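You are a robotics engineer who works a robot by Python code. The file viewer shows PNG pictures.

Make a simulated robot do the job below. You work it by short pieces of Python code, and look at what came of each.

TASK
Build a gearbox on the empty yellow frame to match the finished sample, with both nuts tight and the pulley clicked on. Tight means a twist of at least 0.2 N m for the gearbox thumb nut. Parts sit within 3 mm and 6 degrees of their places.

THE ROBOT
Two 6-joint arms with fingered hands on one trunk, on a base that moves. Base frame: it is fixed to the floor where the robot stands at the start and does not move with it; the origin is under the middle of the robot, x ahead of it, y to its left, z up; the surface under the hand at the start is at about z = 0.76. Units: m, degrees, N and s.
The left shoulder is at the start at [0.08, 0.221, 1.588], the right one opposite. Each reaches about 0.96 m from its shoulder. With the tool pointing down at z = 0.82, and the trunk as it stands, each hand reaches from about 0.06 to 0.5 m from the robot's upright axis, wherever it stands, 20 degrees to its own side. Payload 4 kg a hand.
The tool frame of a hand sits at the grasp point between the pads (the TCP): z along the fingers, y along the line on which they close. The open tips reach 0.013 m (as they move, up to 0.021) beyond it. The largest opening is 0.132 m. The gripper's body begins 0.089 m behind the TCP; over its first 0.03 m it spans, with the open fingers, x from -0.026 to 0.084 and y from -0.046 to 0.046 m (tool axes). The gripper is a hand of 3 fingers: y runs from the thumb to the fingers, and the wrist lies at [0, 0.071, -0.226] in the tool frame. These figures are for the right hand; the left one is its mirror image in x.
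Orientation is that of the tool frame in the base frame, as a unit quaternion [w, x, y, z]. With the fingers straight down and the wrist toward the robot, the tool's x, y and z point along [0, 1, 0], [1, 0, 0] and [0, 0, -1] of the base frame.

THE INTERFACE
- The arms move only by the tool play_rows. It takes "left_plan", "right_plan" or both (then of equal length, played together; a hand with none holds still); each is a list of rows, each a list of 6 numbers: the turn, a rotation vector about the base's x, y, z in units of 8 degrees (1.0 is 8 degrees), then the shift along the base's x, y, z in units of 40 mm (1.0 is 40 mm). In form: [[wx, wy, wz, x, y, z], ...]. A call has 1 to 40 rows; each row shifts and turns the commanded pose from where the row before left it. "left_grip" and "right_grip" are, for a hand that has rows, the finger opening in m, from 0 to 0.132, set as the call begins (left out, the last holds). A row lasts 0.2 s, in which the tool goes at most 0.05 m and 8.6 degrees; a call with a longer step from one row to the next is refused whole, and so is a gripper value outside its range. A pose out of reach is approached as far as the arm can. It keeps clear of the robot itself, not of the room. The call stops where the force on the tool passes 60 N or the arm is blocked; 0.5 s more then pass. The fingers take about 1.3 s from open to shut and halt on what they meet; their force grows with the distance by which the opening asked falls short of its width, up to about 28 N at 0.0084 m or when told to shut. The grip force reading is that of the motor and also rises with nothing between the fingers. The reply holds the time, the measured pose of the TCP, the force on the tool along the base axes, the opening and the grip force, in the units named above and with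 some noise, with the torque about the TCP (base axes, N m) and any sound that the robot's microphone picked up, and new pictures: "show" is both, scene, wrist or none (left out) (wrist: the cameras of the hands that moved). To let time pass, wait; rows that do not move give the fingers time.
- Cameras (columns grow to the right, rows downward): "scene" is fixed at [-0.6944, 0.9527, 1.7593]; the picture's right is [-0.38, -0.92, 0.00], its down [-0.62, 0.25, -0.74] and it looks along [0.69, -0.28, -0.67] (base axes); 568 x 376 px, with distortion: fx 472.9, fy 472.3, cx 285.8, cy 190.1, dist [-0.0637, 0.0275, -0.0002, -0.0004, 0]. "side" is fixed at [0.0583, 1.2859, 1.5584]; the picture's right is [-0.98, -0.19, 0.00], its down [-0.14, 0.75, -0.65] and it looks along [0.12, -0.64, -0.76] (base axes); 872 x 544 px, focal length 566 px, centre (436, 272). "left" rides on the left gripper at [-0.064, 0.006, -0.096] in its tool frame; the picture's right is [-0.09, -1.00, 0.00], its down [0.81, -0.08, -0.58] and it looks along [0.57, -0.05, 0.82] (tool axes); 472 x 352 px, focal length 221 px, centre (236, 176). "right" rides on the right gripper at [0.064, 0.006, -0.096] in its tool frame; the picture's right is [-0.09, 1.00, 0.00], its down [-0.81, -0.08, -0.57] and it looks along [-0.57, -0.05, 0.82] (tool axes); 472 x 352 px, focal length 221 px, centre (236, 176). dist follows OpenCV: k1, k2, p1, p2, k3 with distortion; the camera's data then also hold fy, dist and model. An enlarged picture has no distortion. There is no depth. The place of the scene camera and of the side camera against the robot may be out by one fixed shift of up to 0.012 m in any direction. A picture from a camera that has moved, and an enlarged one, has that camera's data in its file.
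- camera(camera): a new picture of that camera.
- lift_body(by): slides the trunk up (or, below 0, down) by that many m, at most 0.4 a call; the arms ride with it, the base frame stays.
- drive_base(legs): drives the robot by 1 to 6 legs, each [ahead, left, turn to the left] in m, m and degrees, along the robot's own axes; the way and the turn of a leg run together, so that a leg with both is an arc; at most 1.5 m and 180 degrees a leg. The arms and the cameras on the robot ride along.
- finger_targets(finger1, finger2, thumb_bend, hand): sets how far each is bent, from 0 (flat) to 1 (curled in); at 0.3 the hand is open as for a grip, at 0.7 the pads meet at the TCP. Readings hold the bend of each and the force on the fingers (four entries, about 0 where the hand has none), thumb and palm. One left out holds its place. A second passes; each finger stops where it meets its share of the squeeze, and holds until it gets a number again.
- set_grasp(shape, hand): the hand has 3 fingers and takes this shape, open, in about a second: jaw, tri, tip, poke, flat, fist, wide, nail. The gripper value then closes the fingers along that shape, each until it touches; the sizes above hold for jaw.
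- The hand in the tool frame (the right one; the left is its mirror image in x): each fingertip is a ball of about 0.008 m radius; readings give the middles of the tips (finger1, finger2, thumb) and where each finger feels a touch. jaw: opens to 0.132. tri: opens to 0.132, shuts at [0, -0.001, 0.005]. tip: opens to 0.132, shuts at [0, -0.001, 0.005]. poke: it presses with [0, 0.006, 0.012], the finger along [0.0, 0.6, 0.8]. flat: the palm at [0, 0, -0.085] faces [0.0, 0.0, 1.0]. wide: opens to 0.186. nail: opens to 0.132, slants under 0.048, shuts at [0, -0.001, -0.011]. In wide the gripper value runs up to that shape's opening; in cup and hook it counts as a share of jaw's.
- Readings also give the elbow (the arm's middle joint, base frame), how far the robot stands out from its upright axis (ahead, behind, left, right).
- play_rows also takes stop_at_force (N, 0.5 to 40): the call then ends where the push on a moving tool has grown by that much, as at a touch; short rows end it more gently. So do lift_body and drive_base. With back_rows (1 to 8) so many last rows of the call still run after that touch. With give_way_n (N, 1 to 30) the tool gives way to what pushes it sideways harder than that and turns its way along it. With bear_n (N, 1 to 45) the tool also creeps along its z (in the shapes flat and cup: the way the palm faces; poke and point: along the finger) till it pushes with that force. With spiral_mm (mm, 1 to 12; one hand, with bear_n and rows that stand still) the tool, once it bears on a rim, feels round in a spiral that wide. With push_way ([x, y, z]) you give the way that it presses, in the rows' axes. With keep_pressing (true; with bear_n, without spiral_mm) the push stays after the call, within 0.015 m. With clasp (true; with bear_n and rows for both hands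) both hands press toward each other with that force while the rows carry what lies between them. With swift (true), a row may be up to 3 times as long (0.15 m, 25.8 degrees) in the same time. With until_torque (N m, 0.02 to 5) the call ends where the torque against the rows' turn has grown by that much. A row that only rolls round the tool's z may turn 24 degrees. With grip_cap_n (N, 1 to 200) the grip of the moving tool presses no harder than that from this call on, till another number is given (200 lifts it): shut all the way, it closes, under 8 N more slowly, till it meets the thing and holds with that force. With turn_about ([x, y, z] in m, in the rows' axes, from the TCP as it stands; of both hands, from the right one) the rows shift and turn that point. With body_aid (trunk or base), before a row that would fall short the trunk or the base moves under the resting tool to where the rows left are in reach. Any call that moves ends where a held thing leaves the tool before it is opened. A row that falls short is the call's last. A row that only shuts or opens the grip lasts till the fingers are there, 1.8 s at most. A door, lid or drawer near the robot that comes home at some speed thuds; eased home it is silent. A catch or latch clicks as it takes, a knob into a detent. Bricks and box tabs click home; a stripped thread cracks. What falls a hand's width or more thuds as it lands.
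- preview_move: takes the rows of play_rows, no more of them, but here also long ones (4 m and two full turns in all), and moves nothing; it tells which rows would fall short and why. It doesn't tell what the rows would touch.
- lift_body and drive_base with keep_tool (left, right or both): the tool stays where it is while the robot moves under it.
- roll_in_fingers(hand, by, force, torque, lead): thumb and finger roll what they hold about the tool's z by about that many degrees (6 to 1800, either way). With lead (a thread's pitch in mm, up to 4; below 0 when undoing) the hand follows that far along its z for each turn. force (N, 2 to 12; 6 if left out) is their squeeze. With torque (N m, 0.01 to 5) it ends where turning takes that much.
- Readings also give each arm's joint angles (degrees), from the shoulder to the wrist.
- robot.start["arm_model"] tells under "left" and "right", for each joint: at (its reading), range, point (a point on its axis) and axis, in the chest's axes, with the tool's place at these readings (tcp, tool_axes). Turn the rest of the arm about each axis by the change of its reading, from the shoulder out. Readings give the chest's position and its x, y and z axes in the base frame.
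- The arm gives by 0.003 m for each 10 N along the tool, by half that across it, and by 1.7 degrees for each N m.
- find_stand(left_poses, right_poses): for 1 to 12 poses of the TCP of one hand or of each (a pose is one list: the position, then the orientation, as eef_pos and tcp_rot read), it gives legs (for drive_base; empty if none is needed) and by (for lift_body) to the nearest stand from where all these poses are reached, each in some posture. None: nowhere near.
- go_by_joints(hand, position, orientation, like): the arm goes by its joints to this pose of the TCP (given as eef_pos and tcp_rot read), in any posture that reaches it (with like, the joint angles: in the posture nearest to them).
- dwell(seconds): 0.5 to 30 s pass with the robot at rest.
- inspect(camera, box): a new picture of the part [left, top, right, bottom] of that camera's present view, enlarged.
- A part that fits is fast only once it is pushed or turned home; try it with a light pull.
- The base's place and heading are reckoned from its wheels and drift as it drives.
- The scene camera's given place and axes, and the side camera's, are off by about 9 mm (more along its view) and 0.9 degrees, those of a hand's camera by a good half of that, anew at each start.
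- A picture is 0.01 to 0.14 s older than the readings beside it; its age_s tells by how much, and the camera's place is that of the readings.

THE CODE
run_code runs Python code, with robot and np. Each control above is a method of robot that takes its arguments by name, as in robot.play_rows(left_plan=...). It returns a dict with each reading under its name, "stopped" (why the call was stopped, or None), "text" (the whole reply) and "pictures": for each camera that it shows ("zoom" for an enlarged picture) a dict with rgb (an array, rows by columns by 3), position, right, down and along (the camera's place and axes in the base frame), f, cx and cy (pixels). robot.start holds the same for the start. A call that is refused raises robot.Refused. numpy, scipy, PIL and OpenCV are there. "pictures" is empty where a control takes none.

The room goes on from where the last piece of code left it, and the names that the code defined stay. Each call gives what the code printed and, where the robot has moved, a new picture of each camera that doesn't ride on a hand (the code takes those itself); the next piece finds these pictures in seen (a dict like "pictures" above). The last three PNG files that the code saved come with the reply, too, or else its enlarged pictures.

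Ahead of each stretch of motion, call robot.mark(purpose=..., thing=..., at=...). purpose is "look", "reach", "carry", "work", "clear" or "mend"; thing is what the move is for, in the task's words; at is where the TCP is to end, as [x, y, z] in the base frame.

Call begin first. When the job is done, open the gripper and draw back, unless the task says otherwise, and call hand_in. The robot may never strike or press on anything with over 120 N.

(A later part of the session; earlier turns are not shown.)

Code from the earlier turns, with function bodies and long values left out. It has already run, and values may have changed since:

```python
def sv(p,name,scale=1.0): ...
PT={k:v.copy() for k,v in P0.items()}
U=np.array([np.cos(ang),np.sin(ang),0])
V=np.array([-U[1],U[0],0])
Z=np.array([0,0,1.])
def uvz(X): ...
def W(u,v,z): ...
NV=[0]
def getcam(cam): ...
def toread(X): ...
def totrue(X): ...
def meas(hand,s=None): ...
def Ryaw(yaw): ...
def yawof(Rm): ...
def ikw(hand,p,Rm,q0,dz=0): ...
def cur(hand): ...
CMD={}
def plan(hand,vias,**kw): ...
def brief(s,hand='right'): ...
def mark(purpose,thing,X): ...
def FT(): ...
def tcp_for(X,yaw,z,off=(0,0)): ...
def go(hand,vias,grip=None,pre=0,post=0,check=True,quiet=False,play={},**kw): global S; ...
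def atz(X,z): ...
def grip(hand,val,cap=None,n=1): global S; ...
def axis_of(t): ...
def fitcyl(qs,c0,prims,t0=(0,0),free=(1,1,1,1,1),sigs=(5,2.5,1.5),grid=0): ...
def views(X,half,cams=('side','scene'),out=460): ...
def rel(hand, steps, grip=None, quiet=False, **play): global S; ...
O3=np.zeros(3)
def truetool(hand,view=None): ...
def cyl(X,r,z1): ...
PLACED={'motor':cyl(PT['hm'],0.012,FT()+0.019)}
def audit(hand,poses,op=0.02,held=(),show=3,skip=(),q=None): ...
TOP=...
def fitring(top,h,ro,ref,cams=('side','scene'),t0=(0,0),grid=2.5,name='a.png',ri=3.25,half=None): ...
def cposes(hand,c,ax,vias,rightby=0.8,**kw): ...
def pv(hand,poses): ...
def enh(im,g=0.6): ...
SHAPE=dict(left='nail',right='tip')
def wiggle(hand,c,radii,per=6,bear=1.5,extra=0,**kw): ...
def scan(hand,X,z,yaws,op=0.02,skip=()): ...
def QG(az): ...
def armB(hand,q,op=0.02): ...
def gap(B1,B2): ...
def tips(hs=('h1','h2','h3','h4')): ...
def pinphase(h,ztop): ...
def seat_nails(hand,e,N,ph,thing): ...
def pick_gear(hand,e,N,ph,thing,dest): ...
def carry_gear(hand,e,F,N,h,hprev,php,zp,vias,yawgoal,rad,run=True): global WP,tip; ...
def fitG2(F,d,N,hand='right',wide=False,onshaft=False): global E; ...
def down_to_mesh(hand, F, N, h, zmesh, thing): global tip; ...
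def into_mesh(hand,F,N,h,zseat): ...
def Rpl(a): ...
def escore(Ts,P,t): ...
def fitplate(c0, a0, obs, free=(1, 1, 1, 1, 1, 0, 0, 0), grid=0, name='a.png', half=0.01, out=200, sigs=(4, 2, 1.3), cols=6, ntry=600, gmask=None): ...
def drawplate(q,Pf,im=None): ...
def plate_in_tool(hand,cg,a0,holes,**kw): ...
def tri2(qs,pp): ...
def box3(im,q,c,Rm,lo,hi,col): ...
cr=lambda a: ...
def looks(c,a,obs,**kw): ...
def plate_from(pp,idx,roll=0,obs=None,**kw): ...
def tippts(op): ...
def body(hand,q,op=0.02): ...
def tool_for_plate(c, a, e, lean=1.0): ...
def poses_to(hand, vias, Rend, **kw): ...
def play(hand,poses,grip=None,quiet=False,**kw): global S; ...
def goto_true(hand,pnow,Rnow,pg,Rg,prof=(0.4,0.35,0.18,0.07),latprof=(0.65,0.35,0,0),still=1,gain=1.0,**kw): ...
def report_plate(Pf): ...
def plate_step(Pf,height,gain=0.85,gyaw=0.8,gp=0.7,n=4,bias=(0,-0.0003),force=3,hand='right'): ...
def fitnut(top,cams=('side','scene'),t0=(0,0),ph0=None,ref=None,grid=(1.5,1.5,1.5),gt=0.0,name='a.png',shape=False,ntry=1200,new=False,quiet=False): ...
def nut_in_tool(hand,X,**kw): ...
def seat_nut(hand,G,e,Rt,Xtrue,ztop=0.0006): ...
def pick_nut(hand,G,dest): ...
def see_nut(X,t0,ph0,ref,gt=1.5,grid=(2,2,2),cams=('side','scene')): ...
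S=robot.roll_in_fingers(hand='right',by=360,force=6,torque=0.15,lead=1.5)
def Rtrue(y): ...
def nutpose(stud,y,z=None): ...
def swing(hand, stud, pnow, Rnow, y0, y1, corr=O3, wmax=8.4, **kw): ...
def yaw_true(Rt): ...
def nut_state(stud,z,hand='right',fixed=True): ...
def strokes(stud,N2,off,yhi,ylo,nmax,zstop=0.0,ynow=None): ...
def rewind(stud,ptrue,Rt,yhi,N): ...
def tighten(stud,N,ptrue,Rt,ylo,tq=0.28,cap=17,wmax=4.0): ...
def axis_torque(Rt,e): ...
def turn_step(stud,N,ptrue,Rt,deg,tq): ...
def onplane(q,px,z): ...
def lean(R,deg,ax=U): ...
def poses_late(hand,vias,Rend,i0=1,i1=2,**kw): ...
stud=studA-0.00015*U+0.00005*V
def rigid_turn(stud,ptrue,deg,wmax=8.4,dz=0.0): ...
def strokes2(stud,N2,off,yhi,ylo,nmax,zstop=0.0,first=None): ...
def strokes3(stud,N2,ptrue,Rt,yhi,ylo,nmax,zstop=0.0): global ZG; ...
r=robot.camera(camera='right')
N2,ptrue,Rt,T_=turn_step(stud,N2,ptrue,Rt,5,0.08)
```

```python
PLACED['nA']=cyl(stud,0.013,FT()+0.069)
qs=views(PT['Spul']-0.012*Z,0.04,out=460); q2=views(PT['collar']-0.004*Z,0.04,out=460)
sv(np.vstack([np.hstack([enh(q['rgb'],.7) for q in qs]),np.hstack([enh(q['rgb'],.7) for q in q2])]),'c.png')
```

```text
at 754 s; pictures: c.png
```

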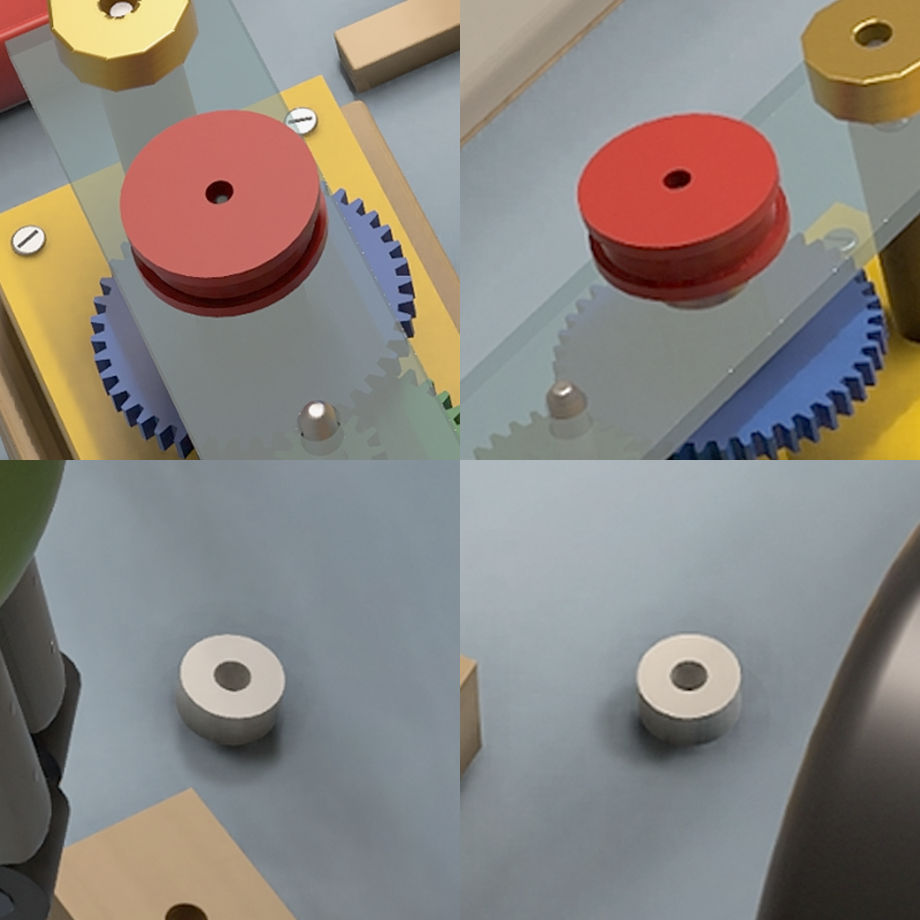

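```python
import types
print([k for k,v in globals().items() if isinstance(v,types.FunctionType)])
C0=fitring(PT['collar'],9,9,PT['collar'],grid=1.5)
print(uvz(C0['top']),uvz(C0['c']))
```

```text
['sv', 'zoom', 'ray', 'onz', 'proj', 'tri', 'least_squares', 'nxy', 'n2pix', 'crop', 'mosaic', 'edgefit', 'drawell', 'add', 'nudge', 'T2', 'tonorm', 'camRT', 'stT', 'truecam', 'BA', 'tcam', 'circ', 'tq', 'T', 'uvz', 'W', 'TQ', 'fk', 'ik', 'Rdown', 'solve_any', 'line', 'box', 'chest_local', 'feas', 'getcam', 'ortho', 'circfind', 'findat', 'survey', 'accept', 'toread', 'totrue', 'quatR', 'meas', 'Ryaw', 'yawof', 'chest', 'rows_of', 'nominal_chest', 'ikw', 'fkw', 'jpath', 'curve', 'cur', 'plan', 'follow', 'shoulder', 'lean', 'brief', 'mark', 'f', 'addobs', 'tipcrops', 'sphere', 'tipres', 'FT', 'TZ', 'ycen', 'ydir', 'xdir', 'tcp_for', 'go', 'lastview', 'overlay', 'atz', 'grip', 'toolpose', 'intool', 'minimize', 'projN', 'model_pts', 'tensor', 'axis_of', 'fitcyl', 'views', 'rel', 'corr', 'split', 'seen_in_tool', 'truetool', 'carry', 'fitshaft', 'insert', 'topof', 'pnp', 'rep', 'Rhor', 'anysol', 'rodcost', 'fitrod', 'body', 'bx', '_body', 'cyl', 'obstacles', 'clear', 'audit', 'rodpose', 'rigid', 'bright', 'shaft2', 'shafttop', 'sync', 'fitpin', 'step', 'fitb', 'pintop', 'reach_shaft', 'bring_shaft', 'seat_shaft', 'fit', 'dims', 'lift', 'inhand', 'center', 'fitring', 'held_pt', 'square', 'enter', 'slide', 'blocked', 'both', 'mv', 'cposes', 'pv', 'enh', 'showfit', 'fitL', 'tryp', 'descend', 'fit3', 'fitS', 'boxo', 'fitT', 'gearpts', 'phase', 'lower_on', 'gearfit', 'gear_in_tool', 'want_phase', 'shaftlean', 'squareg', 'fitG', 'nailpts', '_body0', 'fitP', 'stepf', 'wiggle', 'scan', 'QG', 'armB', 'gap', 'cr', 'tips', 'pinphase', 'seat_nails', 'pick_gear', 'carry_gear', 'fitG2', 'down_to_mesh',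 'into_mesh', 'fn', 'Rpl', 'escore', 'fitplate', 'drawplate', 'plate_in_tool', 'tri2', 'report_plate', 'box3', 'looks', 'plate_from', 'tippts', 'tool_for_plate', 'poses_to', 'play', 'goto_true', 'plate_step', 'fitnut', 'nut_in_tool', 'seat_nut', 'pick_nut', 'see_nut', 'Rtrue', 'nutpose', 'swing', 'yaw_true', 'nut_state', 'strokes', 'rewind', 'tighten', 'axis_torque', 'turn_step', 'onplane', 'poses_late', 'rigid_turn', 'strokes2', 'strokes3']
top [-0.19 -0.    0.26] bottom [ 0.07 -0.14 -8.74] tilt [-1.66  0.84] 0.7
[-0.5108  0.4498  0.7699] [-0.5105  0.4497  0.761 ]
at 754 s; pictures: a.png
```

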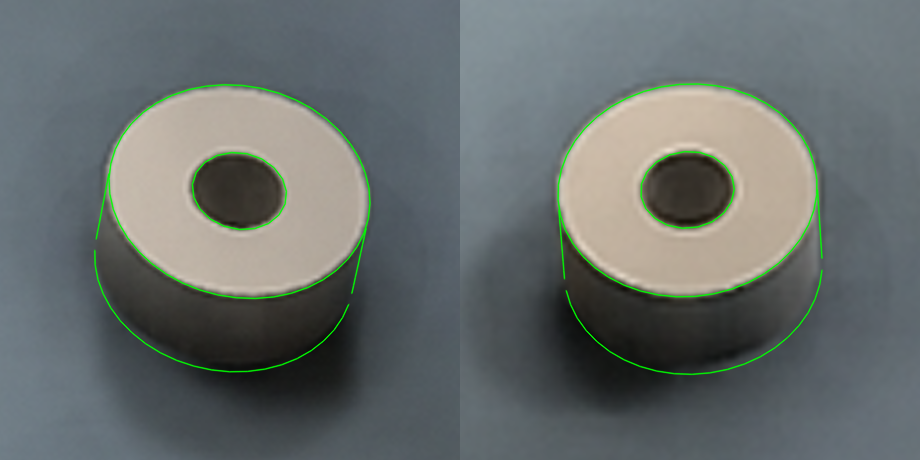

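```python
PT['collar']=C0['top'].copy()
SHAPE['right']='nail'
qq=np.array(S['right_joint angles'])
for y in (140,150,160,170,180,190,200):
    P=tcp_for(PT['collar'],y,0.7595,(0,0.002))
    q1,er=ikw('right',toread(P),Ryaw(y),qq); q1,er=ikw('right',toread(P),Ryaw(y),q1)
    print('yaw',y,end=' '); audit('right',[(toread(P),Ryaw(y))],0.028,skip=('table','collar'),q=q1)
SHAPE['right']='tip'
print(S['left_elbow'],uvz(totrue(np.array(S['left_elbow']))),uvz(totrue(np.array(S['right_elbow']))))
```

```text
yaw 140 0 [-0.51   0.451  0.76 ] [ -78   21    0   72  -37 -110  -70] dq 0 0.0 (27, 'rack', 5)  other arm 38
yaw 150 0 [-0.51   0.452  0.76 ] [ -79   19    0   75  -39 -105  -78] dq 0 0.0 (28, 'rack', 10)  other arm 42
yaw 160 0 [-0.51   0.452  0.76 ] [ -79   17    0   77  -40 -100  -86] dq 0 0.0 (24, 'rack', 10)  other arm 48
yaw 170 0 [-0.51   0.452  0.76 ] [-79  15   0  80 -40 -94 -94] dq 0 0.0 (20, 'rack', 10)  other arm 55
yaw 180 0 [-0.511  0.452  0.76 ] [ -79   13    0   83  -39  -88 -102] dq 0 0.0 (13, 'rack', 12)  other arm 64
yaw 190 0 [-0.511  0.452  0.76 ] [ -79   12    0   85  -37  -82 -111] dq 0 0.0 (2, 'rack', 12)  other arm 74
yaw 200 0 [-0.511  0.452  0.76 ] [ -78   10    0   88  -34  -77 -120] dq 0 0.0 (-4, 'rack', 12)  other arm 85
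[-0.2112, 0.6979, 1.0073] [-0.6688  0.2778  1.0073] [-0.2834  0.4017  1.0621]
at 754 s; pictures: none, as the robot has not moved
```

```python
mark('clear','thumb nut',ptrue+0.03*Z)
grip('right',0.034,cap=6)
p0r,R0r=meas('right'); CMD['right']=(p0r,R0r)
go('right',[(totrue(p0r)+0.031*Z,yawof(R0r)%360+4)],vmax=0.016)
mark('reach','collar',tcp_for(PT['collar'],170,0.785,(0,0.002)))
S=robot.set_grasp(shape='nail',hand='right'); SHAPE['right']='nail'; brief(S)
hovC=tcp_for(PT['collar'],170,0.783,(0,0.002))
viasC=[(W(-0.518,0.475,0.875),163),(atz(hovC,0.82),170),(hovC,170)]
ps=plan('right',viasC,vmax=0.03,rad=[0.04,0.02]); print(len(ps),pv('right',ps))
audit('right',ps,0.028,show=1,skip=('table',))
audit('right',ps[:5],0.12,show=1,skip=('table',))
```

```text
t=756.1 stop=None uvz=[-0.5533  0.5891  0.8533] yaw=138.2 tilt=[ 0.38 -0.55] F=[-0.5  0.2 -0.4] T=[-0.03, 0.0, -0.04] open=0.0352 gf=0.0 ff=[0.0, 0.1, 0.1, 0.0, 0.0, 0.1] tips=[[11.1, 25.9, 5.8], [-12.0, 26.4, 4.3], [-0.1, -25.8, 3.7]] q=[-66.1, 36.7, 0.0, 63.1, -40.0, -109.5, -82.5] trunk=[-0.591, 0.249]
   extra {'left_mean force': [-0.12, 0.13, -0.08], 'right_mean force': [-0.92, -0.55, -0.04], "right joints allow a turn about the tool's z of": [10.0, -90.0]}
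2 rows; off target mm [-2.1  0.6  2.1]
t=757.3 stop=None uvz=[-0.5554  0.5897  0.8864] yaw=140.8 tilt=[-0.31  0.78] F=[-0.1  0.8  0.5] T=[-0.01, 0.0, 0.01] open=0.0342 gf=0.1 ff=[0.0, 0.0, 0.0, 0.0, 0.0, 0.0] tips=[[12.2, 24.3, 5.7], [-11.4, 25.4, 5.6], [-0.1, -25.8, 3.7]] q=[-66.5, 36.4, 0.0, 68.7, -42.1, -111.1, -87.4] trunk=[-0.591, 0.249]
   extra {"right joints allow a turn about the tool's z of": [0.0, -90.0]}
t=758.2 stop=None uvz=[-0.5551  0.5899  0.8863] yaw=140.8 tilt=[-0.31  0.78] F=[ 0.4  0.5 -0.1] T=[0.02, 0.02, -0.02] open=0.1307 gf=0.1 ff=[0.0, 0.0, 0.0, 0.0, 0.1, 0.1] tips=[[12.6, 71.2, 5.7], [-12.2, 72.0, 6.1], [-0.8, -73.3, 4.4]] q=[-66.5, 36.4, 0.0, 68.7, -42.1, -111.1, -87.4] trunk=[-0.591, 0.249]
9 every row is in reach
0 [-0.549  0.576  0.883] [ -67   34    0   71  -42 -110  -91] dq 3 0.0 (31, 'nA', 10)  other arm 116
1 [-0.541  0.549  0.881] [ -69   30    0   78  -42 -110  -94] dq 6 0.0 (33, 'nA', 10)  other arm 88
2 [-0.533  0.522  0.879] [ -72   27    0   83  -43 -110  -98] dq 6 0.0 (47, 'plate', 10)  other arm 63
3 [-0.524  0.495  0.875] [ -74   23    0   88  -43 -110 -100] dq 5 0.0 (55, 'plate', 11)  other arm 41
4 [-0.517  0.472  0.861] [ -77   20    0   91  -42 -108 -102] dq 3 0.0 (51, 'plate', 12)  other arm 27
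5 [-0.513  0.459  0.837] [ -78   17    0   90  -41 -104 -101] dq 4 0.0 (41, 'plate', 12)  other arm 28
6 [-0.511  0.452  0.81 ] [ -79   16    0   88  -41 -100  -99] dq 4 0.0 (36, 'rack', 10)  other arm 39
7 [-0.51   0.452  0.791] [-79  15   0  86 -40 -98 -98] dq 3 0.0 (24, 'rack', 10)  other arm 49
8 [-0.51   0.452  0.783] [-79  15   0  84 -40 -97 -97] dq 1 0.0 (18, 'collar', 5)  other arm 51
0 [-0.549  0.576  0.883] [ -67   34    0   71  -42 -110  -91] dq 3 0.0 (37, 'plate', 14)  other arm 116
1 [-0.541  0.549  0.881] [ -69   30    0   78  -42 -110  -94] dq 6 0.0 (26, 'plate', 15)  other arm 88
2 [-0.533  0.522  0.879] [ -72   27    0   83  -43 -110  -98] dq 6 0.0 (21, 'sh1', 15)  other arm 63
3 [-0.524  0.495  0.875] [ -74   23    0   88  -43 -110 -100] dq 5 0.0 (21, 'plate', 15)  other arm 41
4 [-0.517  0.472  0.861] [ -77   20    0   91  -42 -108 -102] dq 3 0.0 (25, 'plate', 15)  other arm 27
at 758 s; pictures: scene, side
```

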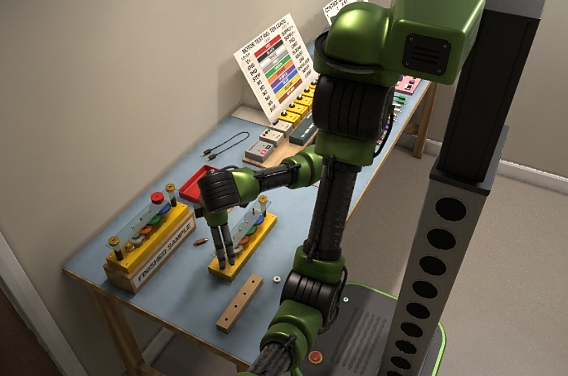

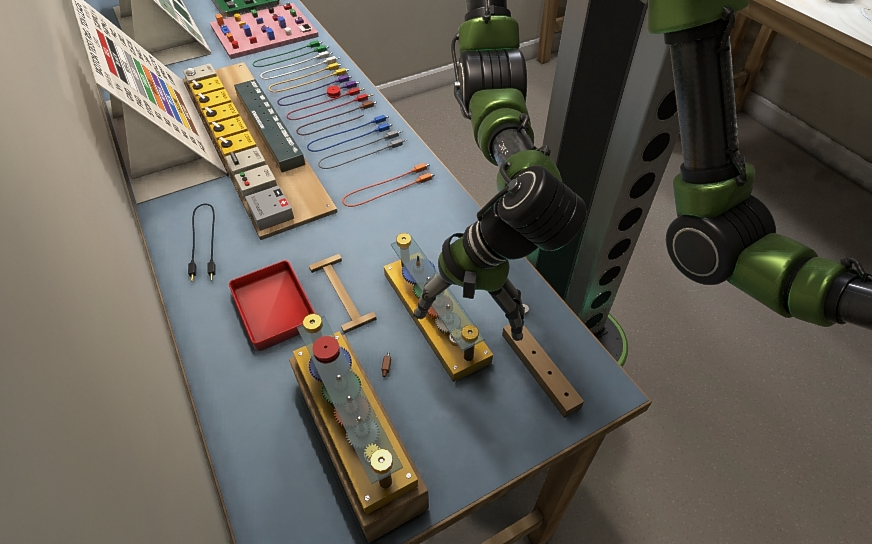

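```python
hovC=tcp_for(PT['collar'],173,0.783,(0,0.002))
viasC=[(W(-0.512,0.485,0.872),178),(atz(hovC,0.815),175),(hovC,173)]
ps=plan('right',viasC,vmax=0.028,rad=[0.04,0.02]); print(len(ps),pv('right',ps))
audit('right',ps,0.028,show=1,skip=('table',))
mark('reach','collar',hovC)
play('right',ps,grip=0.028)
def ring_in_tool(hand,X,h,ro,ri,gt=0,grid=3,t0=(0,0),name='a.png',prims=None,half=None):
    getcam(hand); NV[0]+=1; p,Rt=truetool(hand); qs=views(X-h/2000*Z,half or max(0.018,ro*0.0016),(hand,),out=460)
    pr=prims or [('circ',0,ri),('circ',0,ro),('front',-h,ro)]
    F=fitcyl(qs,X,pr,t0=t0,free=(1,1,1,0,0),sigs=(5,2.5,1.5),grid=grid)
    if gt: F=fitcyl(qs,F['c'],pr,t0=t0,free=(1,1,1,1,1),sigs=(2.5,1.5))
    e=Rt.T@(F['c']-p); sv(F['ims'][0],name)
    print('   in tool',(e*1000).round(2),'axis in tool',np.degrees((Rt.T@F['ax'])[:2]).round(2),'tilt',F['tilt'].round(2),'off',(uvz(F['c']-X)*1000).round(2),'score',round(F['score'],2)); return F,e,p,Rt
Fc,e,p,Rt=ring_in_tool('right',PT['collar'],9,9,3.25)
```

```text
10 every row is in reach
0 [-0.549  0.579  0.883] [ -67   35    0   71  -42 -109  -92] dq 4 0.0 (31, 'nA', 10)  other arm 119
1 [-0.541  0.559  0.881] [ -69   30    0   78  -42 -108  -97] dq 6 0.0 (30, 'nA', 10)  other arm 97
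2 [-0.533  0.539  0.878] [ -70   27    0   83  -42 -106 -102] dq 6 0.0 (36, 'nA', 10)  other arm 77
3 [-0.525  0.518  0.876] [ -72   23    0   89  -41 -104 -107] dq 5 0.0 (45, 'plate', 10)  other arm 62
4 [-0.517  0.496  0.869] [ -74   20    0   93  -40 -102 -111] dq 4 0.0 (48, 'plate', 11)  other arm 49
5 [-0.512  0.476  0.854] [ -76   17    0   94  -40 -100 -111] dq 3 0.0 (42, 'plate', 12)  other arm 41
6 [-0.511  0.462  0.832] [ -78   16    0   92  -40  -99 -107] dq 4 0.0 (35, 'plate', 12)  other arm 38
7 [-0.511  0.453  0.808] [ -79   15    0   89  -40  -97 -103] dq 4 0.0 (33, 'rack', 10)  other arm 43
8 [-0.511  0.452  0.791] [ -79   15    0   86  -40  -96 -100] dq 3 0.0 (23, 'rack', 10)  other arm 51
9 [-0.511  0.452  0.783] [-79  15   0  85 -40 -95 -99] dq 1 0.0 (18, 'collar', 5)  other arm 54
10 rows
t=761.4 stop=None uvz=[-0.5134  0.4516  0.7841] yaw=171.5 tilt=[-0.81  0.18] F=[ 0.8 -0.3  1.1] T=[0.04, -0.01, 0.01] open=0.0273 gf=0.1 ff=[0.0, 0.0, 0.0, 0.1, 0.0, 0.0] tips=[[12.1, 21.7, -9.9], [-11.8, 22.4, -9.8], [-0.2, -22.4, -12.1]] q=[-79.5, 14.6, 0.0, 86.0, -40.1, -96.3, -97.6] trunk=[-0.591, 0.249]
   extra {"right joints allow a turn about the tool's z of": [30.0, -70.0]}
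   in tool [ 1.55  1.29 16.92] axis in tool [-0.89  0.11] tilt [0. 0.] off [-1.85  0.11 -1.28] score 0.81
at 761 s; pictures: scene, side, a.png
```

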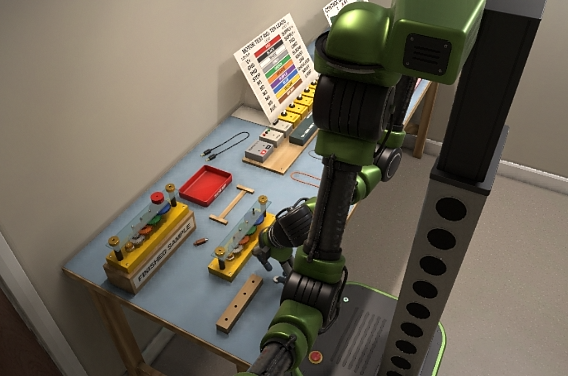

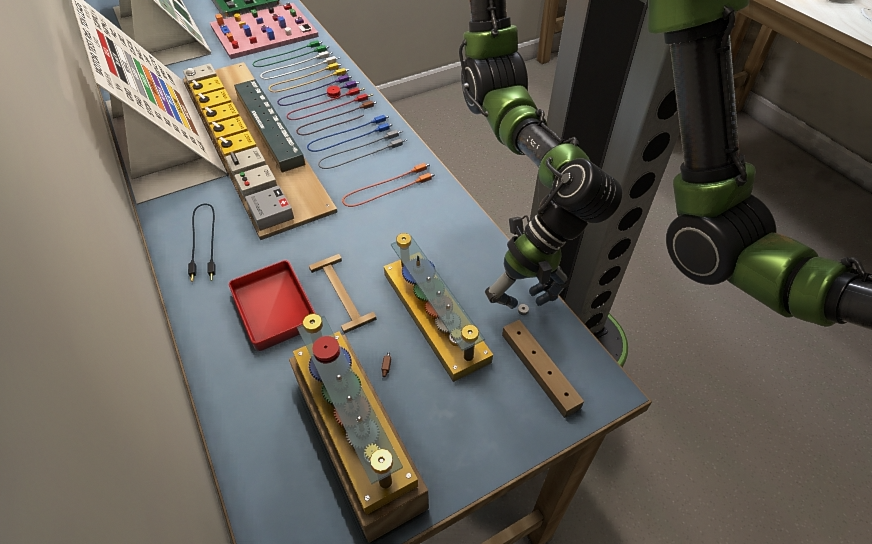

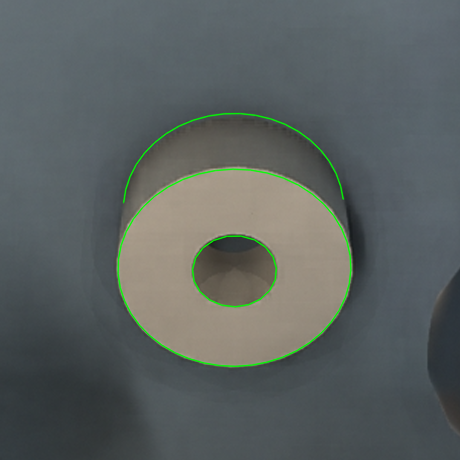

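```python
e_=np.array([0.0023,0.0013,0.0158]); tgt=np.array([0,0.0023,-0.0083])
w=np.cross(Rt[:,2],-Z)*0.8
d=Rt@e_-Rtrue(yaw_true(Rt))@tgt; print(uvz(d)*1000); d[:2]*=0.9
mark('reach','collar',cur('right')[:3]+d)
rel('right',[(d*[0.7,0.7,0.3],w*0.7),(d*[0.3,0.3,0.35],w*0.3),(d*[0,0,0.25],O3),(d*[0,0,0.1],O3),(O3,O3)])
Fc,e,p,Rt=ring_in_tool('right',PT['collar'],9,9,3.25,half=0.03)
```

```text
[  2.1726   0.6597 -24.1315]
t=762.5 stop=None uvz=[-0.5106  0.4533  0.7602] yaw=171.7 tilt=[0.09 0.4 ] F=[-0.4 -0.5  0.4] T=[0.03, 0.02, -0.01] open=0.0273 gf=0.1 ff=[0.0, 0.1, 0.0, 0.1, 0.0, 0.1] tips=[[12.1, 21.7, -9.9], [-11.8, 22.4, -9.8], [-0.2, -22.4, -12.1]] q=[-79.5, 14.7, 0.0, 81.7, -40.5, -93.7, -95.5] trunk=[-0.591, 0.249]
   extra {"right joints allow a turn about the tool's z of": [40.0, -70.0]}
   in tool [-0.92  3.16 -7.43] axis in tool [ 0.2  -0.45] tilt [0. 0.] off [-1.32  0.3  -1.42] score 0.77
at 762 s; pictures: scene, side, a.png
```

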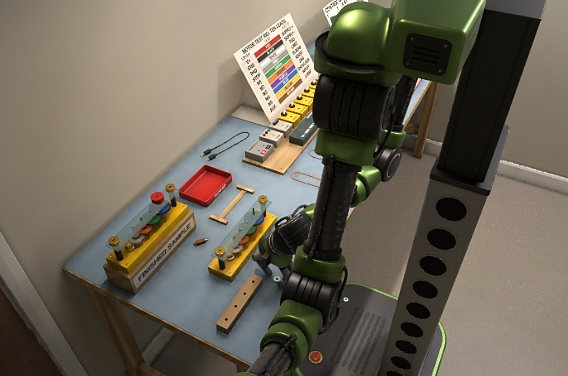

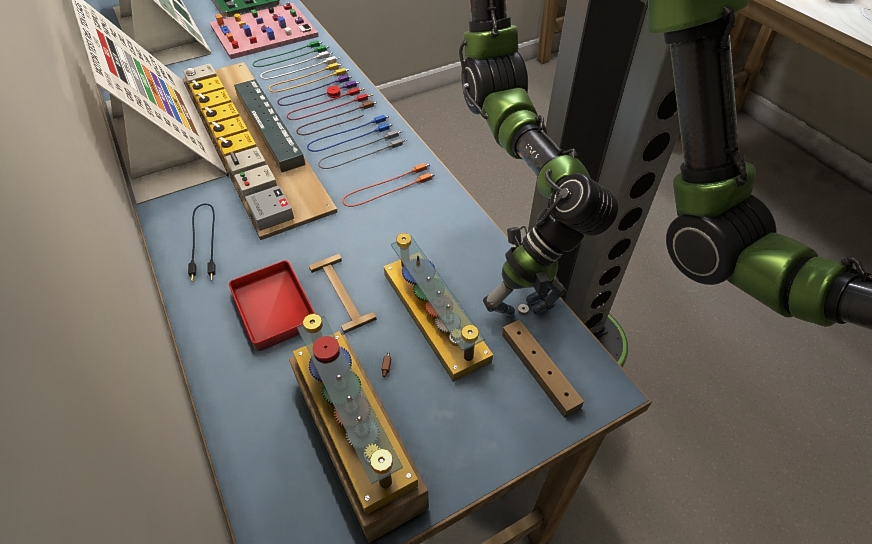

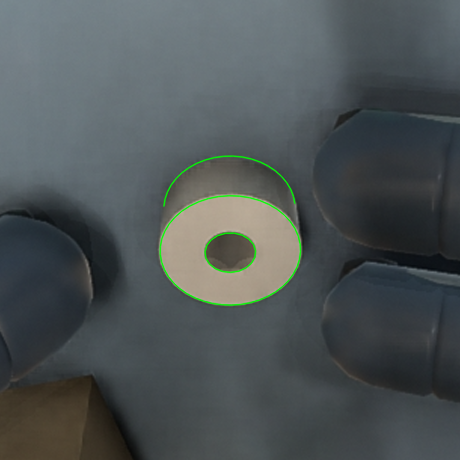

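```python
old=CMD['right']
rel('right',[(O3,O3)]*5,bear_n=3)
rel('right',[(O3,O3)],grip=0.0,bear_n=2.5,grip_cap_n=6)
Fc,e,p,Rt=ring_in_tool('right',PT['collar'],9,8.9,3.2,gt=1,half=0.022,grid=2)
CMD['right']=(toread(p),old[1])
qs=views(PT['collar']-0.002*Z,0.028,out=460); sv(np.hstack([enh(q['rgb'],.6) for q in qs]),'b.png')
```

```text
t=763.7 stop=None uvz=[-0.5113  0.4535  0.7581] yaw=171.7 tilt=[0.05 0.51] F=[ 0.5 -0.   4.5] T=[0.05, -0.07, 0.02] open=0.0277 gf=0.0 ff=[0.0, 0.1, 0.1, 0.1, 4.0, 0.1] tips=[[12.1, 21.7, -9.9], [-11.8, 22.4, -9.8], [-0.2, -22.4, -12.1]] q=[-79.6, 14.7, 0.0, 81.2, -40.6, -93.3, -95.1] trunk=[-0.591, 0.249]
   extra {'left_mean force': [-0.07, 0.09, 0.07], 'right_mean force': [0.31, 0.32, 1.39], 'right_touch': [None, None, [-0.0002, -0.023, -0.0017]], "right joints allow a turn about the tool's z of": [40.0, -70.0]}
t=765.1 stop=None uvz=[-0.5111  0.4532  0.758 ] yaw=171.7 tilt=[0.09 0.4 ] F=[ 0.8 -0.3  0.8] T=[-0.01, 0.05, -0.03] open=0.0087 gf=6.0 ff=[3.4, 3.0, 0.0, 0.1, 6.1, 0.0] tips=[[12.3, 10.5, -11.3], [-12.0, 12.0, -11.1], [-0.8, -14.1, -13.6]] q=[-79.6, 14.7, 0.0, 81.3, -40.5, -93.4, -95.2] trunk=[-0.591, 0.249]
   extra {'right_touch': [[0.0072, 0.0042, -0.0053], [-0.0066, 0.0071, -0.0063], [0.0011, -0.0071, -0.0105]], "right joints allow a turn about the tool's z of": [40.0, -70.0]}
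   in tool [ -1.2    0.92 -10.94] axis in tool [2.25 1.39] tilt [ 1.92 -2.05] off [-1.52  1.91 -1.53] score 0.52
at 765 s; pictures: scene, side, a.png, b.png
```

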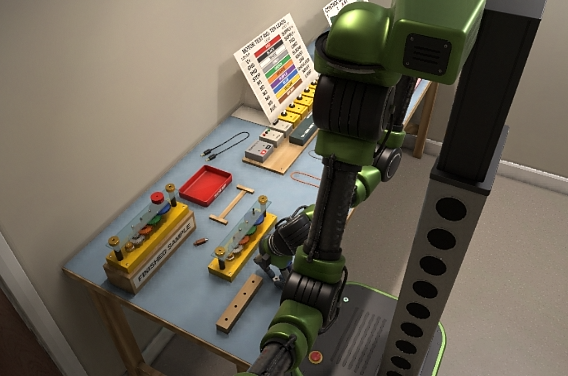

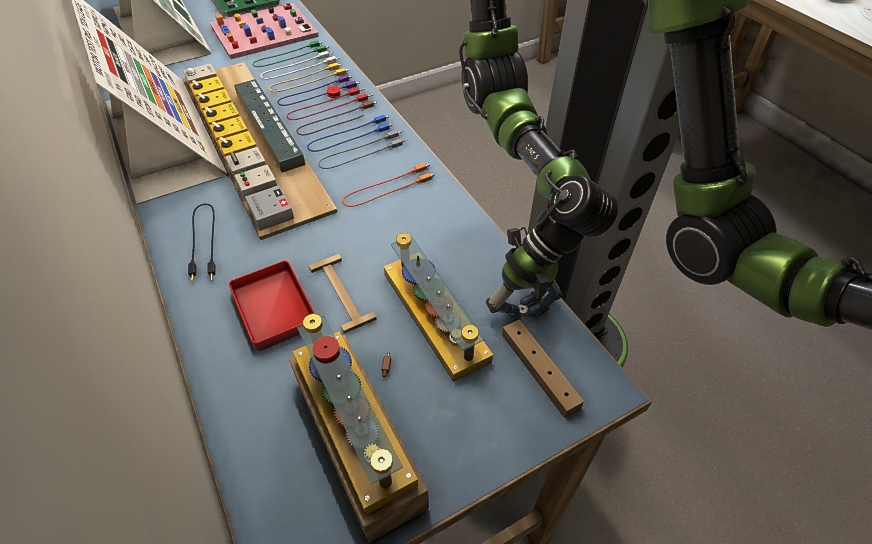

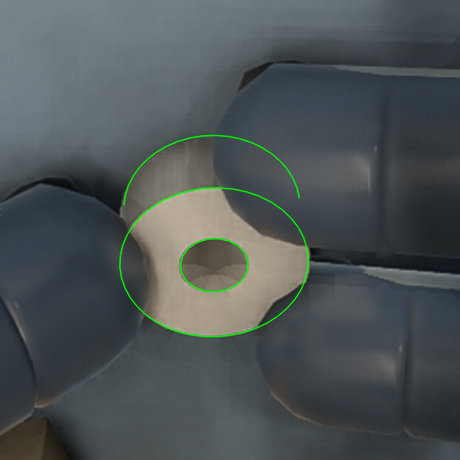

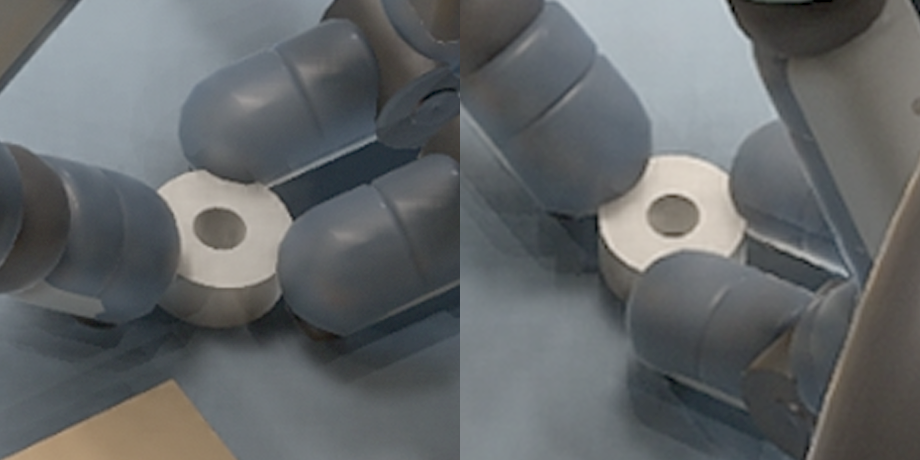

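```python
mark('carry','collar',atz(PT['h4'],0.865))
rel('right',[(x*Z,O3) for x in(0.002,0.004,0.006,0.004)])
Fc,e,p,Rt=ring_in_tool('right',PT['collar']+0.016*Z,9,8.9,3.2,gt=1,half=0.022,grid=3)
qs=views(PT['collar']+0.012*Z,0.028,out=460); sv(np.hstack([enh(q['rgb'],.6) for q in qs]),'b.png')
```

```text
t=766.5 stop=None uvz=[-0.5102  0.4525  0.7741] yaw=171.7 tilt=[0.09 0.4 ] F=[-0.8 -0.1  0.1] T=[0.01, -0.01, 0.01] open=0.0087 gf=6.6 ff=[3.1, 3.2, 0.0, 0.0, 5.2, 0.0] tips=[[12.3, 10.5, -11.3], [-12.0, 12.0, -11.1], [-0.8, -14.1, -13.6]] q=[-79.7, 14.7, 0.0, 83.9, -40.6, -95.4, -96.8] trunk=[-0.591, 0.249]
   extra {'right_touch': [[0.007, 0.0051, -0.0065], [-0.0063, 0.007, -0.0053], [0.001, -0.007, -0.0109]], "right joints allow a turn about the tool's z of": [30.0, -70.0]}
   in tool [ -1.27   1.32 -10.82] axis in tool [2.73 4.91] tilt [ 1.83 -5.68] off [-0.86  1.1  -0.8 ] score 0.54
at 767 s; pictures: scene, side, a.png, b.png
```

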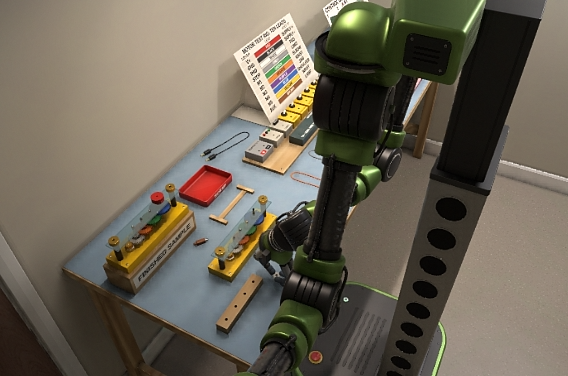

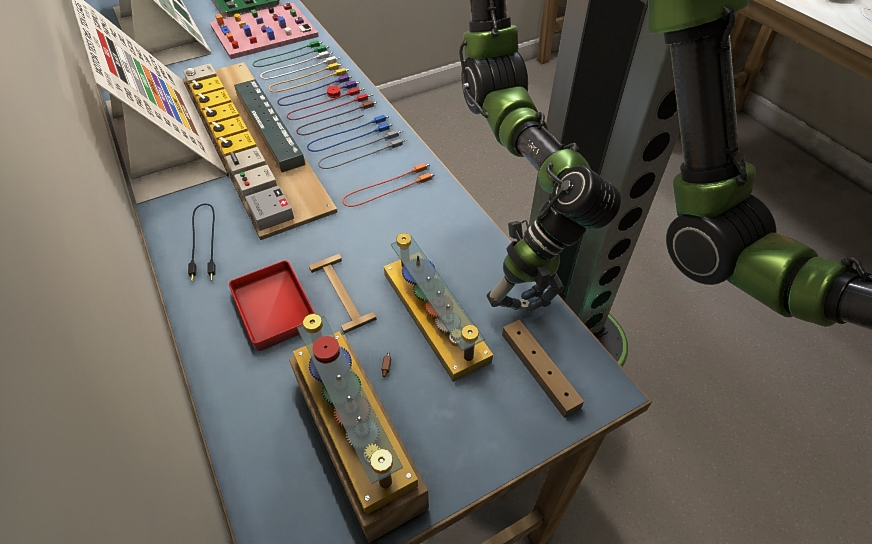

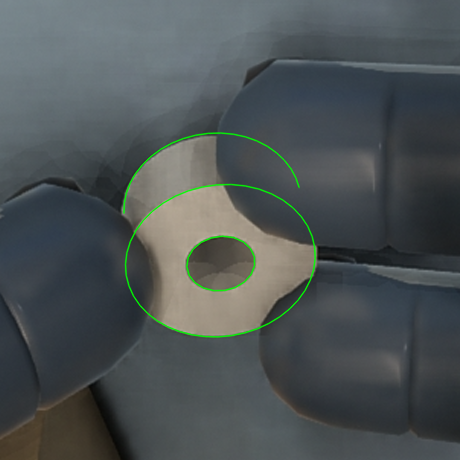

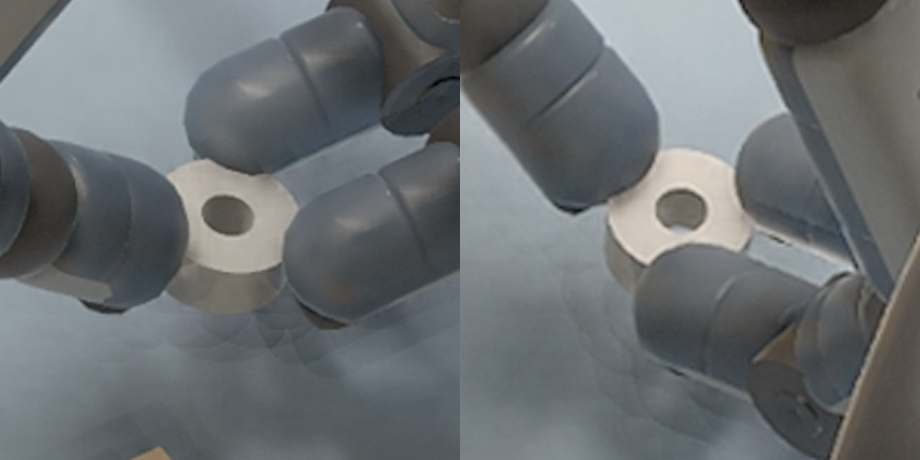

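```python
def see_collar(top,t0,ref,grid=2,name='b.png',tilt=True):
    qs=views(top-0.004*Z,0.017,out=440); pr=[('circ',0,3.2),('circ',0,3.2),('circ',0,8.9)]
    F=fitcyl(qs,top,pr,t0=t0,free=(1,1,1,0,0),sigs=(5,2.5,1.5),grid=grid)
    if tilt: F=fitcyl(qs,F['c'],pr+[('front',-9,8.9)],t0=t0,free=(1,1,1,1,1),sigs=(2.5,1.5))
    sv(np.hstack(F['ims']),name); G=dict(top=F['c'],c=F['c']-0.009*F['ax'],ax=F['ax'],tilt=F['tilt'])
    print('collar top',(uvz(G['top']-ref)*1000).round(2),'foot',(uvz(G['c']-ref)*1000).round(2),'tilt',G['tilt'].round(2),round(F['score'],2)); return G
Gc=see_collar(PT['collar']+0.016*Z,(1,-5),PT['collar'])
tip=TOP['h4'].copy(); print(uvz(tip))
axc=axis_of((0.5*Gc['tilt'][0]+0.5*1.5,0.5*Gc['tilt'][1]-0.5*5.5))
foot=Gc['top']-0.009*axc
vias=[(foot+0.05*Z+0.012*V+0.008*U,2),(W(-0.47,0.505,0.872),5),(atz(tip,0.876),7),(tip+0.004*Z,7)]
ps=cposes('right',foot,axc,vias,vmax=0.012,rad=[0.03,0.03,0.01]); print(len(ps),pv('right',ps))
audit('right',ps,0.009,held=[((0,0.001,-0.006),0.009)],show=2,skip=('table','collar'))
```

```text
collar top [-0.19  0.92 15.62] foot [-0.04  1.45  6.64] tilt [-0.98 -3.36] 0.5
[-0.3907  0.5883  0.8607]
22 every row is in reach
0 [-0.51   0.454  0.779] [ -79   15    0   84  -40  -95 -100] dq 3 0.0 (20, 'rack', 10) (26, 'rack', 0) other arm 53
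2 [-0.506  0.459  0.802] [ -78   15    0   88  -39  -97 -104] dq 2 0.0 (31, 'rack', 10) (32, 'rack', 0) other arm 50
4 [-0.5    0.468  0.823] [ -76   15    0   92  -39  -99 -108] dq 2 0.0 (33, 'plate', 12) (47, 'rack', 0) other arm 51
6 [-0.491  0.48   0.84 ] [ -75   14    0   96  -38 -100 -112] dq 2 0.0 (32, 'plate', 12) (66, 'rack', 0) other arm 61
8 [-0.479  0.494  0.855] [ -72   14    0   99  -37 -100 -116] dq 2 0.0 (37, 'plate', 12) (68, 'plate', 0) other arm 78
10 [-0.466  0.51   0.866] [ -70   13    0  102  -36 -100 -120] dq 2 0.0 (41, 'plate', 11) (57, 'plate', 0) other arm 91
12 [-0.45   0.527  0.87 ] [ -66   13    0  104  -35 -100 -123] dq 2 0.0 (39, 'plate', 11) (46, 'plate', 0) other arm 111
14 [-0.434  0.544  0.871] [ -63   12    0  105  -33  -99 -126] dq 2 0.0 (33, 'plate', 10) (35, 'plate', 0) other arm 133
16 [-0.418  0.561  0.871] [ -60   11    0  106  -32  -98 -129] dq 2 0.0 (25, 'sh4', 10) (29, 'plate', 0) other arm 156
18 [-0.401  0.578  0.872] [ -57   10    0  107  -30  -97 -132] dq 2 0.0 (14, 'sh4', 10) (12, 'sh4', 0) other arm 178
20 [-0.391  0.589  0.865] [ -55    9    0  107  -29  -95 -134] dq 1 0.0 (9, 'sh4', 10) (1, 'sh4', 0) other arm 195
21 [-0.391  0.589  0.862] [ -55    9    0  107  -29  -94 -133] dq 1 0.0 (6, 'sh4', 10) (-3, 'sh4', 0) other arm 196
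at 767 s; pictures: scene, side, b.png
```

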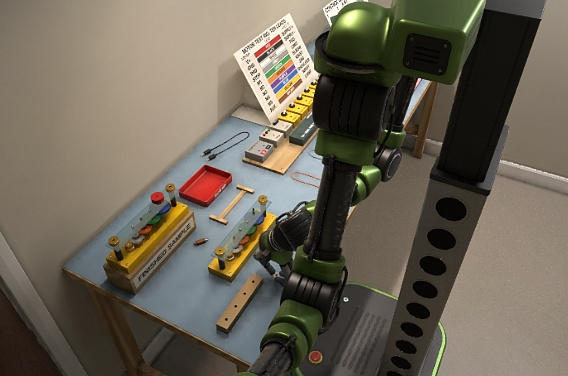

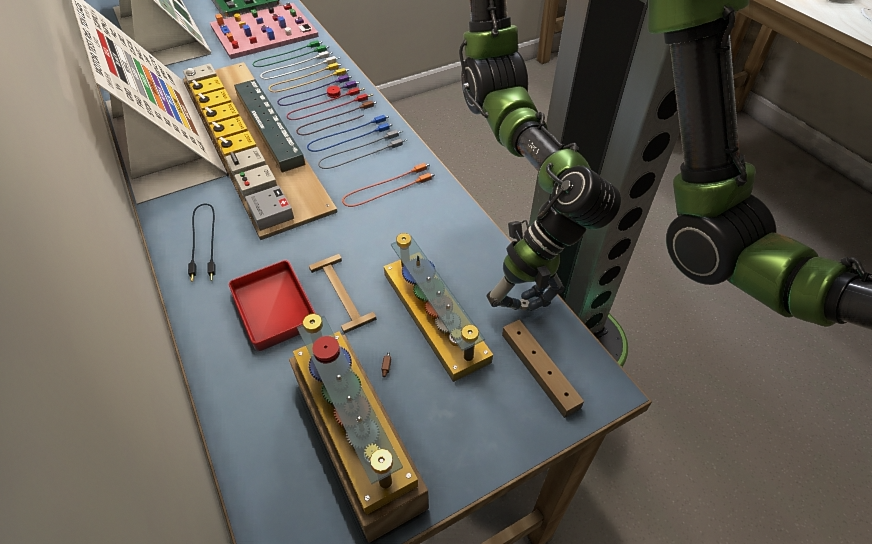

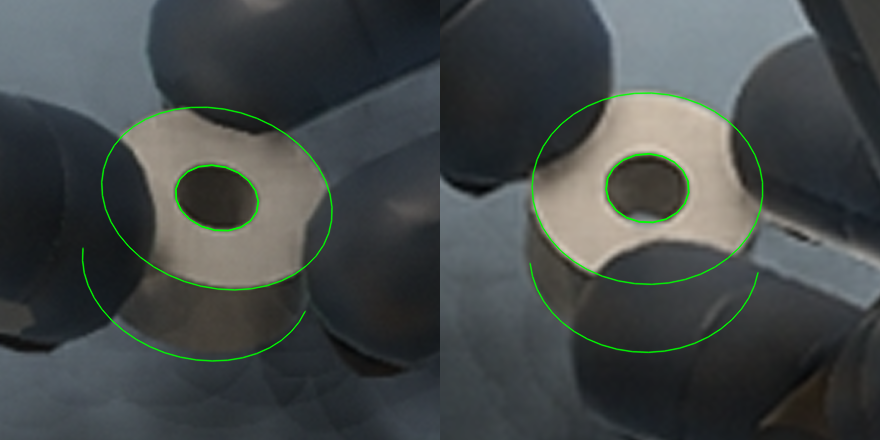

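```python
mark('carry','collar',totrue(ps[-1][0]))
play('right',ps)
Gc=see_collar(tip+0.013*Z,(0,0),tip,grid=3.5)
Fc,e,p,Rt=ring_in_tool('right',Gc['top'],9,8.9,3.2,gt=1,half=0.022,grid=3)
```

```text
22 rows
t=771.3 stop=None uvz=[-0.3907  0.5881  0.8618] yaw=178.7 tilt=[ 1.03 -4.19] F=[ 0.4  0.5 -0.9] T=[0.0, 0.02, 0.01] open=0.0091 gf=6.5 ff=[2.4, 2.8, 0.0, 0.0, 4.2, 0.0] tips=[[12.3, 10.5, -11.3], [-12.0, 12.0, -11.1], [-0.8, -14.1, -13.6]] q=[-55.1, 8.7, 0.0, 107.7, -29.9, -94.8, -131.9] trunk=[-0.591, 0.249]
   extra {'right_touch': [[0.0076, 0.0046, -0.0067], [-0.0071, 0.0069, -0.0052], [0.0013, -0.0069, -0.0106]], "right joints allow a turn about the tool's z of": [30.0, -40.0]}
collar top [-1.25  0.02 13.08] foot [-1.3  -0.05  4.08] tilt [0.29 0.41] 0.45
   in tool [ -1.67   1.12 -10.28] axis in tool [2.36 3.7 ] tilt [1.23 0.52] off [-0.92 -1.13 -2.81] score 0.42
at 771 s; pictures: scene, side, b.png, a.png
```

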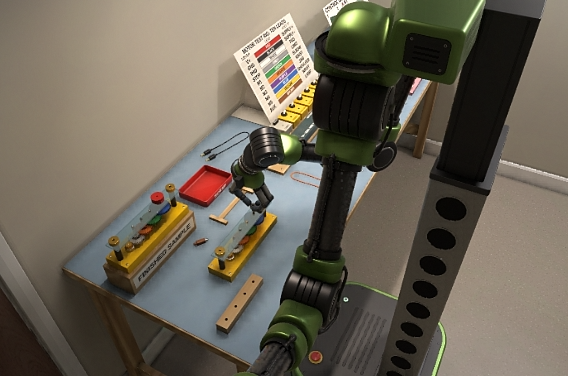

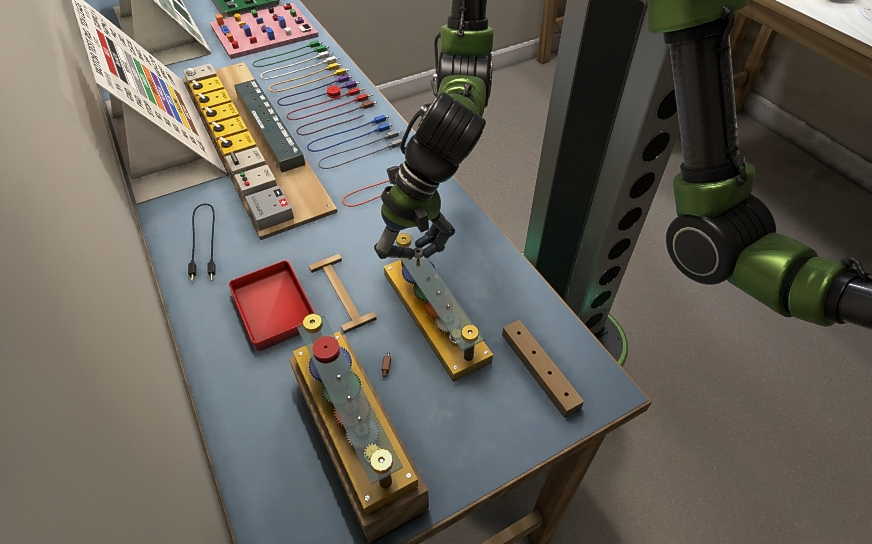

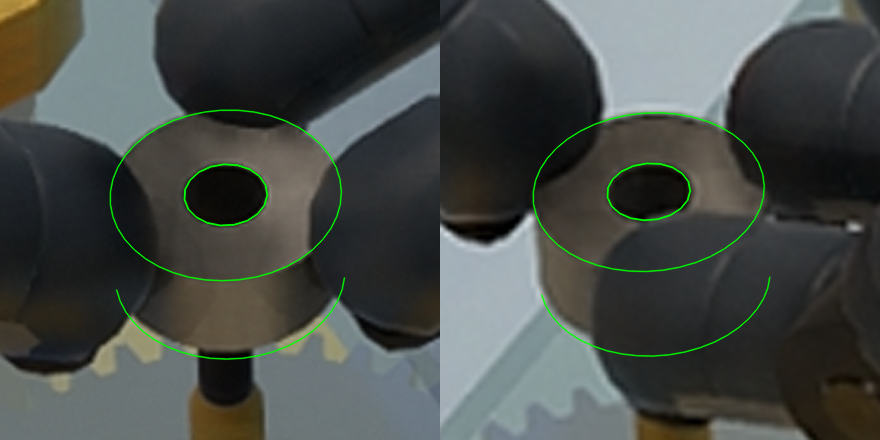

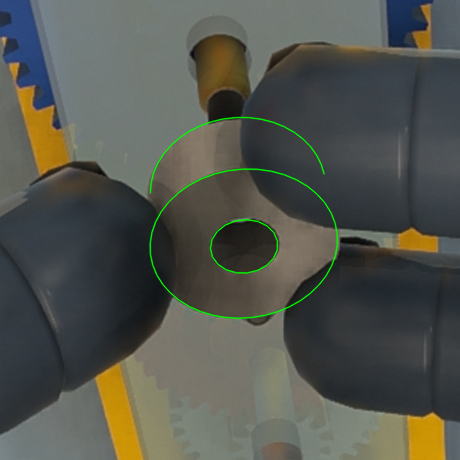

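```python
def collar_step(G,dz,gain,n=3,force=2.0,still=1,tgt=None):
    tgt=tip if tgt is None else tgt
    lat=(tgt-G['top'])*[1,1,0]*gain; old=CMD['right']
    rel('right',[(lat*(i==0)-dz/n*Z,O3) for i in range(n)]+[(O3,O3)]*still,stop_at_force=force)
    G2=see_collar(G['top']+lat-dz*Z*(0.8 if S['stopped'] else 1),(0,0),tip,grid=3 if S['stopped'] else 2,tilt=False)
    print('   top over frame',round((G2['top'][2]-FT())*1000,2))
    if S['stopped']: getcam('right'); NV[0]+=1; p,Rt=truetool('right'); CMD['right']=(toread(p),old[1])
    return G2
Gc=collar_step(Gc,0.0035,0.8,n=2)
```

```text
t=772.1 stop=None uvz=[-0.3901  0.5883  0.8584] yaw=178.5 tilt=[ 1.02 -4.19] F=[-0.  -0.5  0.1] T=[-0.01, 0.02, -0.02] open=0.0091 gf=6.4 ff=[2.4, 2.7, 0.1, 0.0, 4.2, 0.0] tips=[[12.3, 10.5, -11.3], [-12.0, 12.0, -11.1], [-0.8, -14.1, -13.6]] q=[-55.1, 8.5, 0.0, 107.4, -29.9, -94.3, -131.7] trunk=[-0.591, 0.249]
   extra {'right_touch': [[0.0067, 0.0051, -0.0072], [-0.0067, 0.0072, -0.0062], [0.0001, -0.0074, -0.0109]], "right joints allow a turn about the tool's z of": [40.0, -40.0]}
collar top [-0.4  -0.05  9.61] foot [-0.4  -0.05  0.61] tilt [0. 0.] 0.51
   top over frame 83.73
at 772 s; pictures: scene, side, b.png
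```

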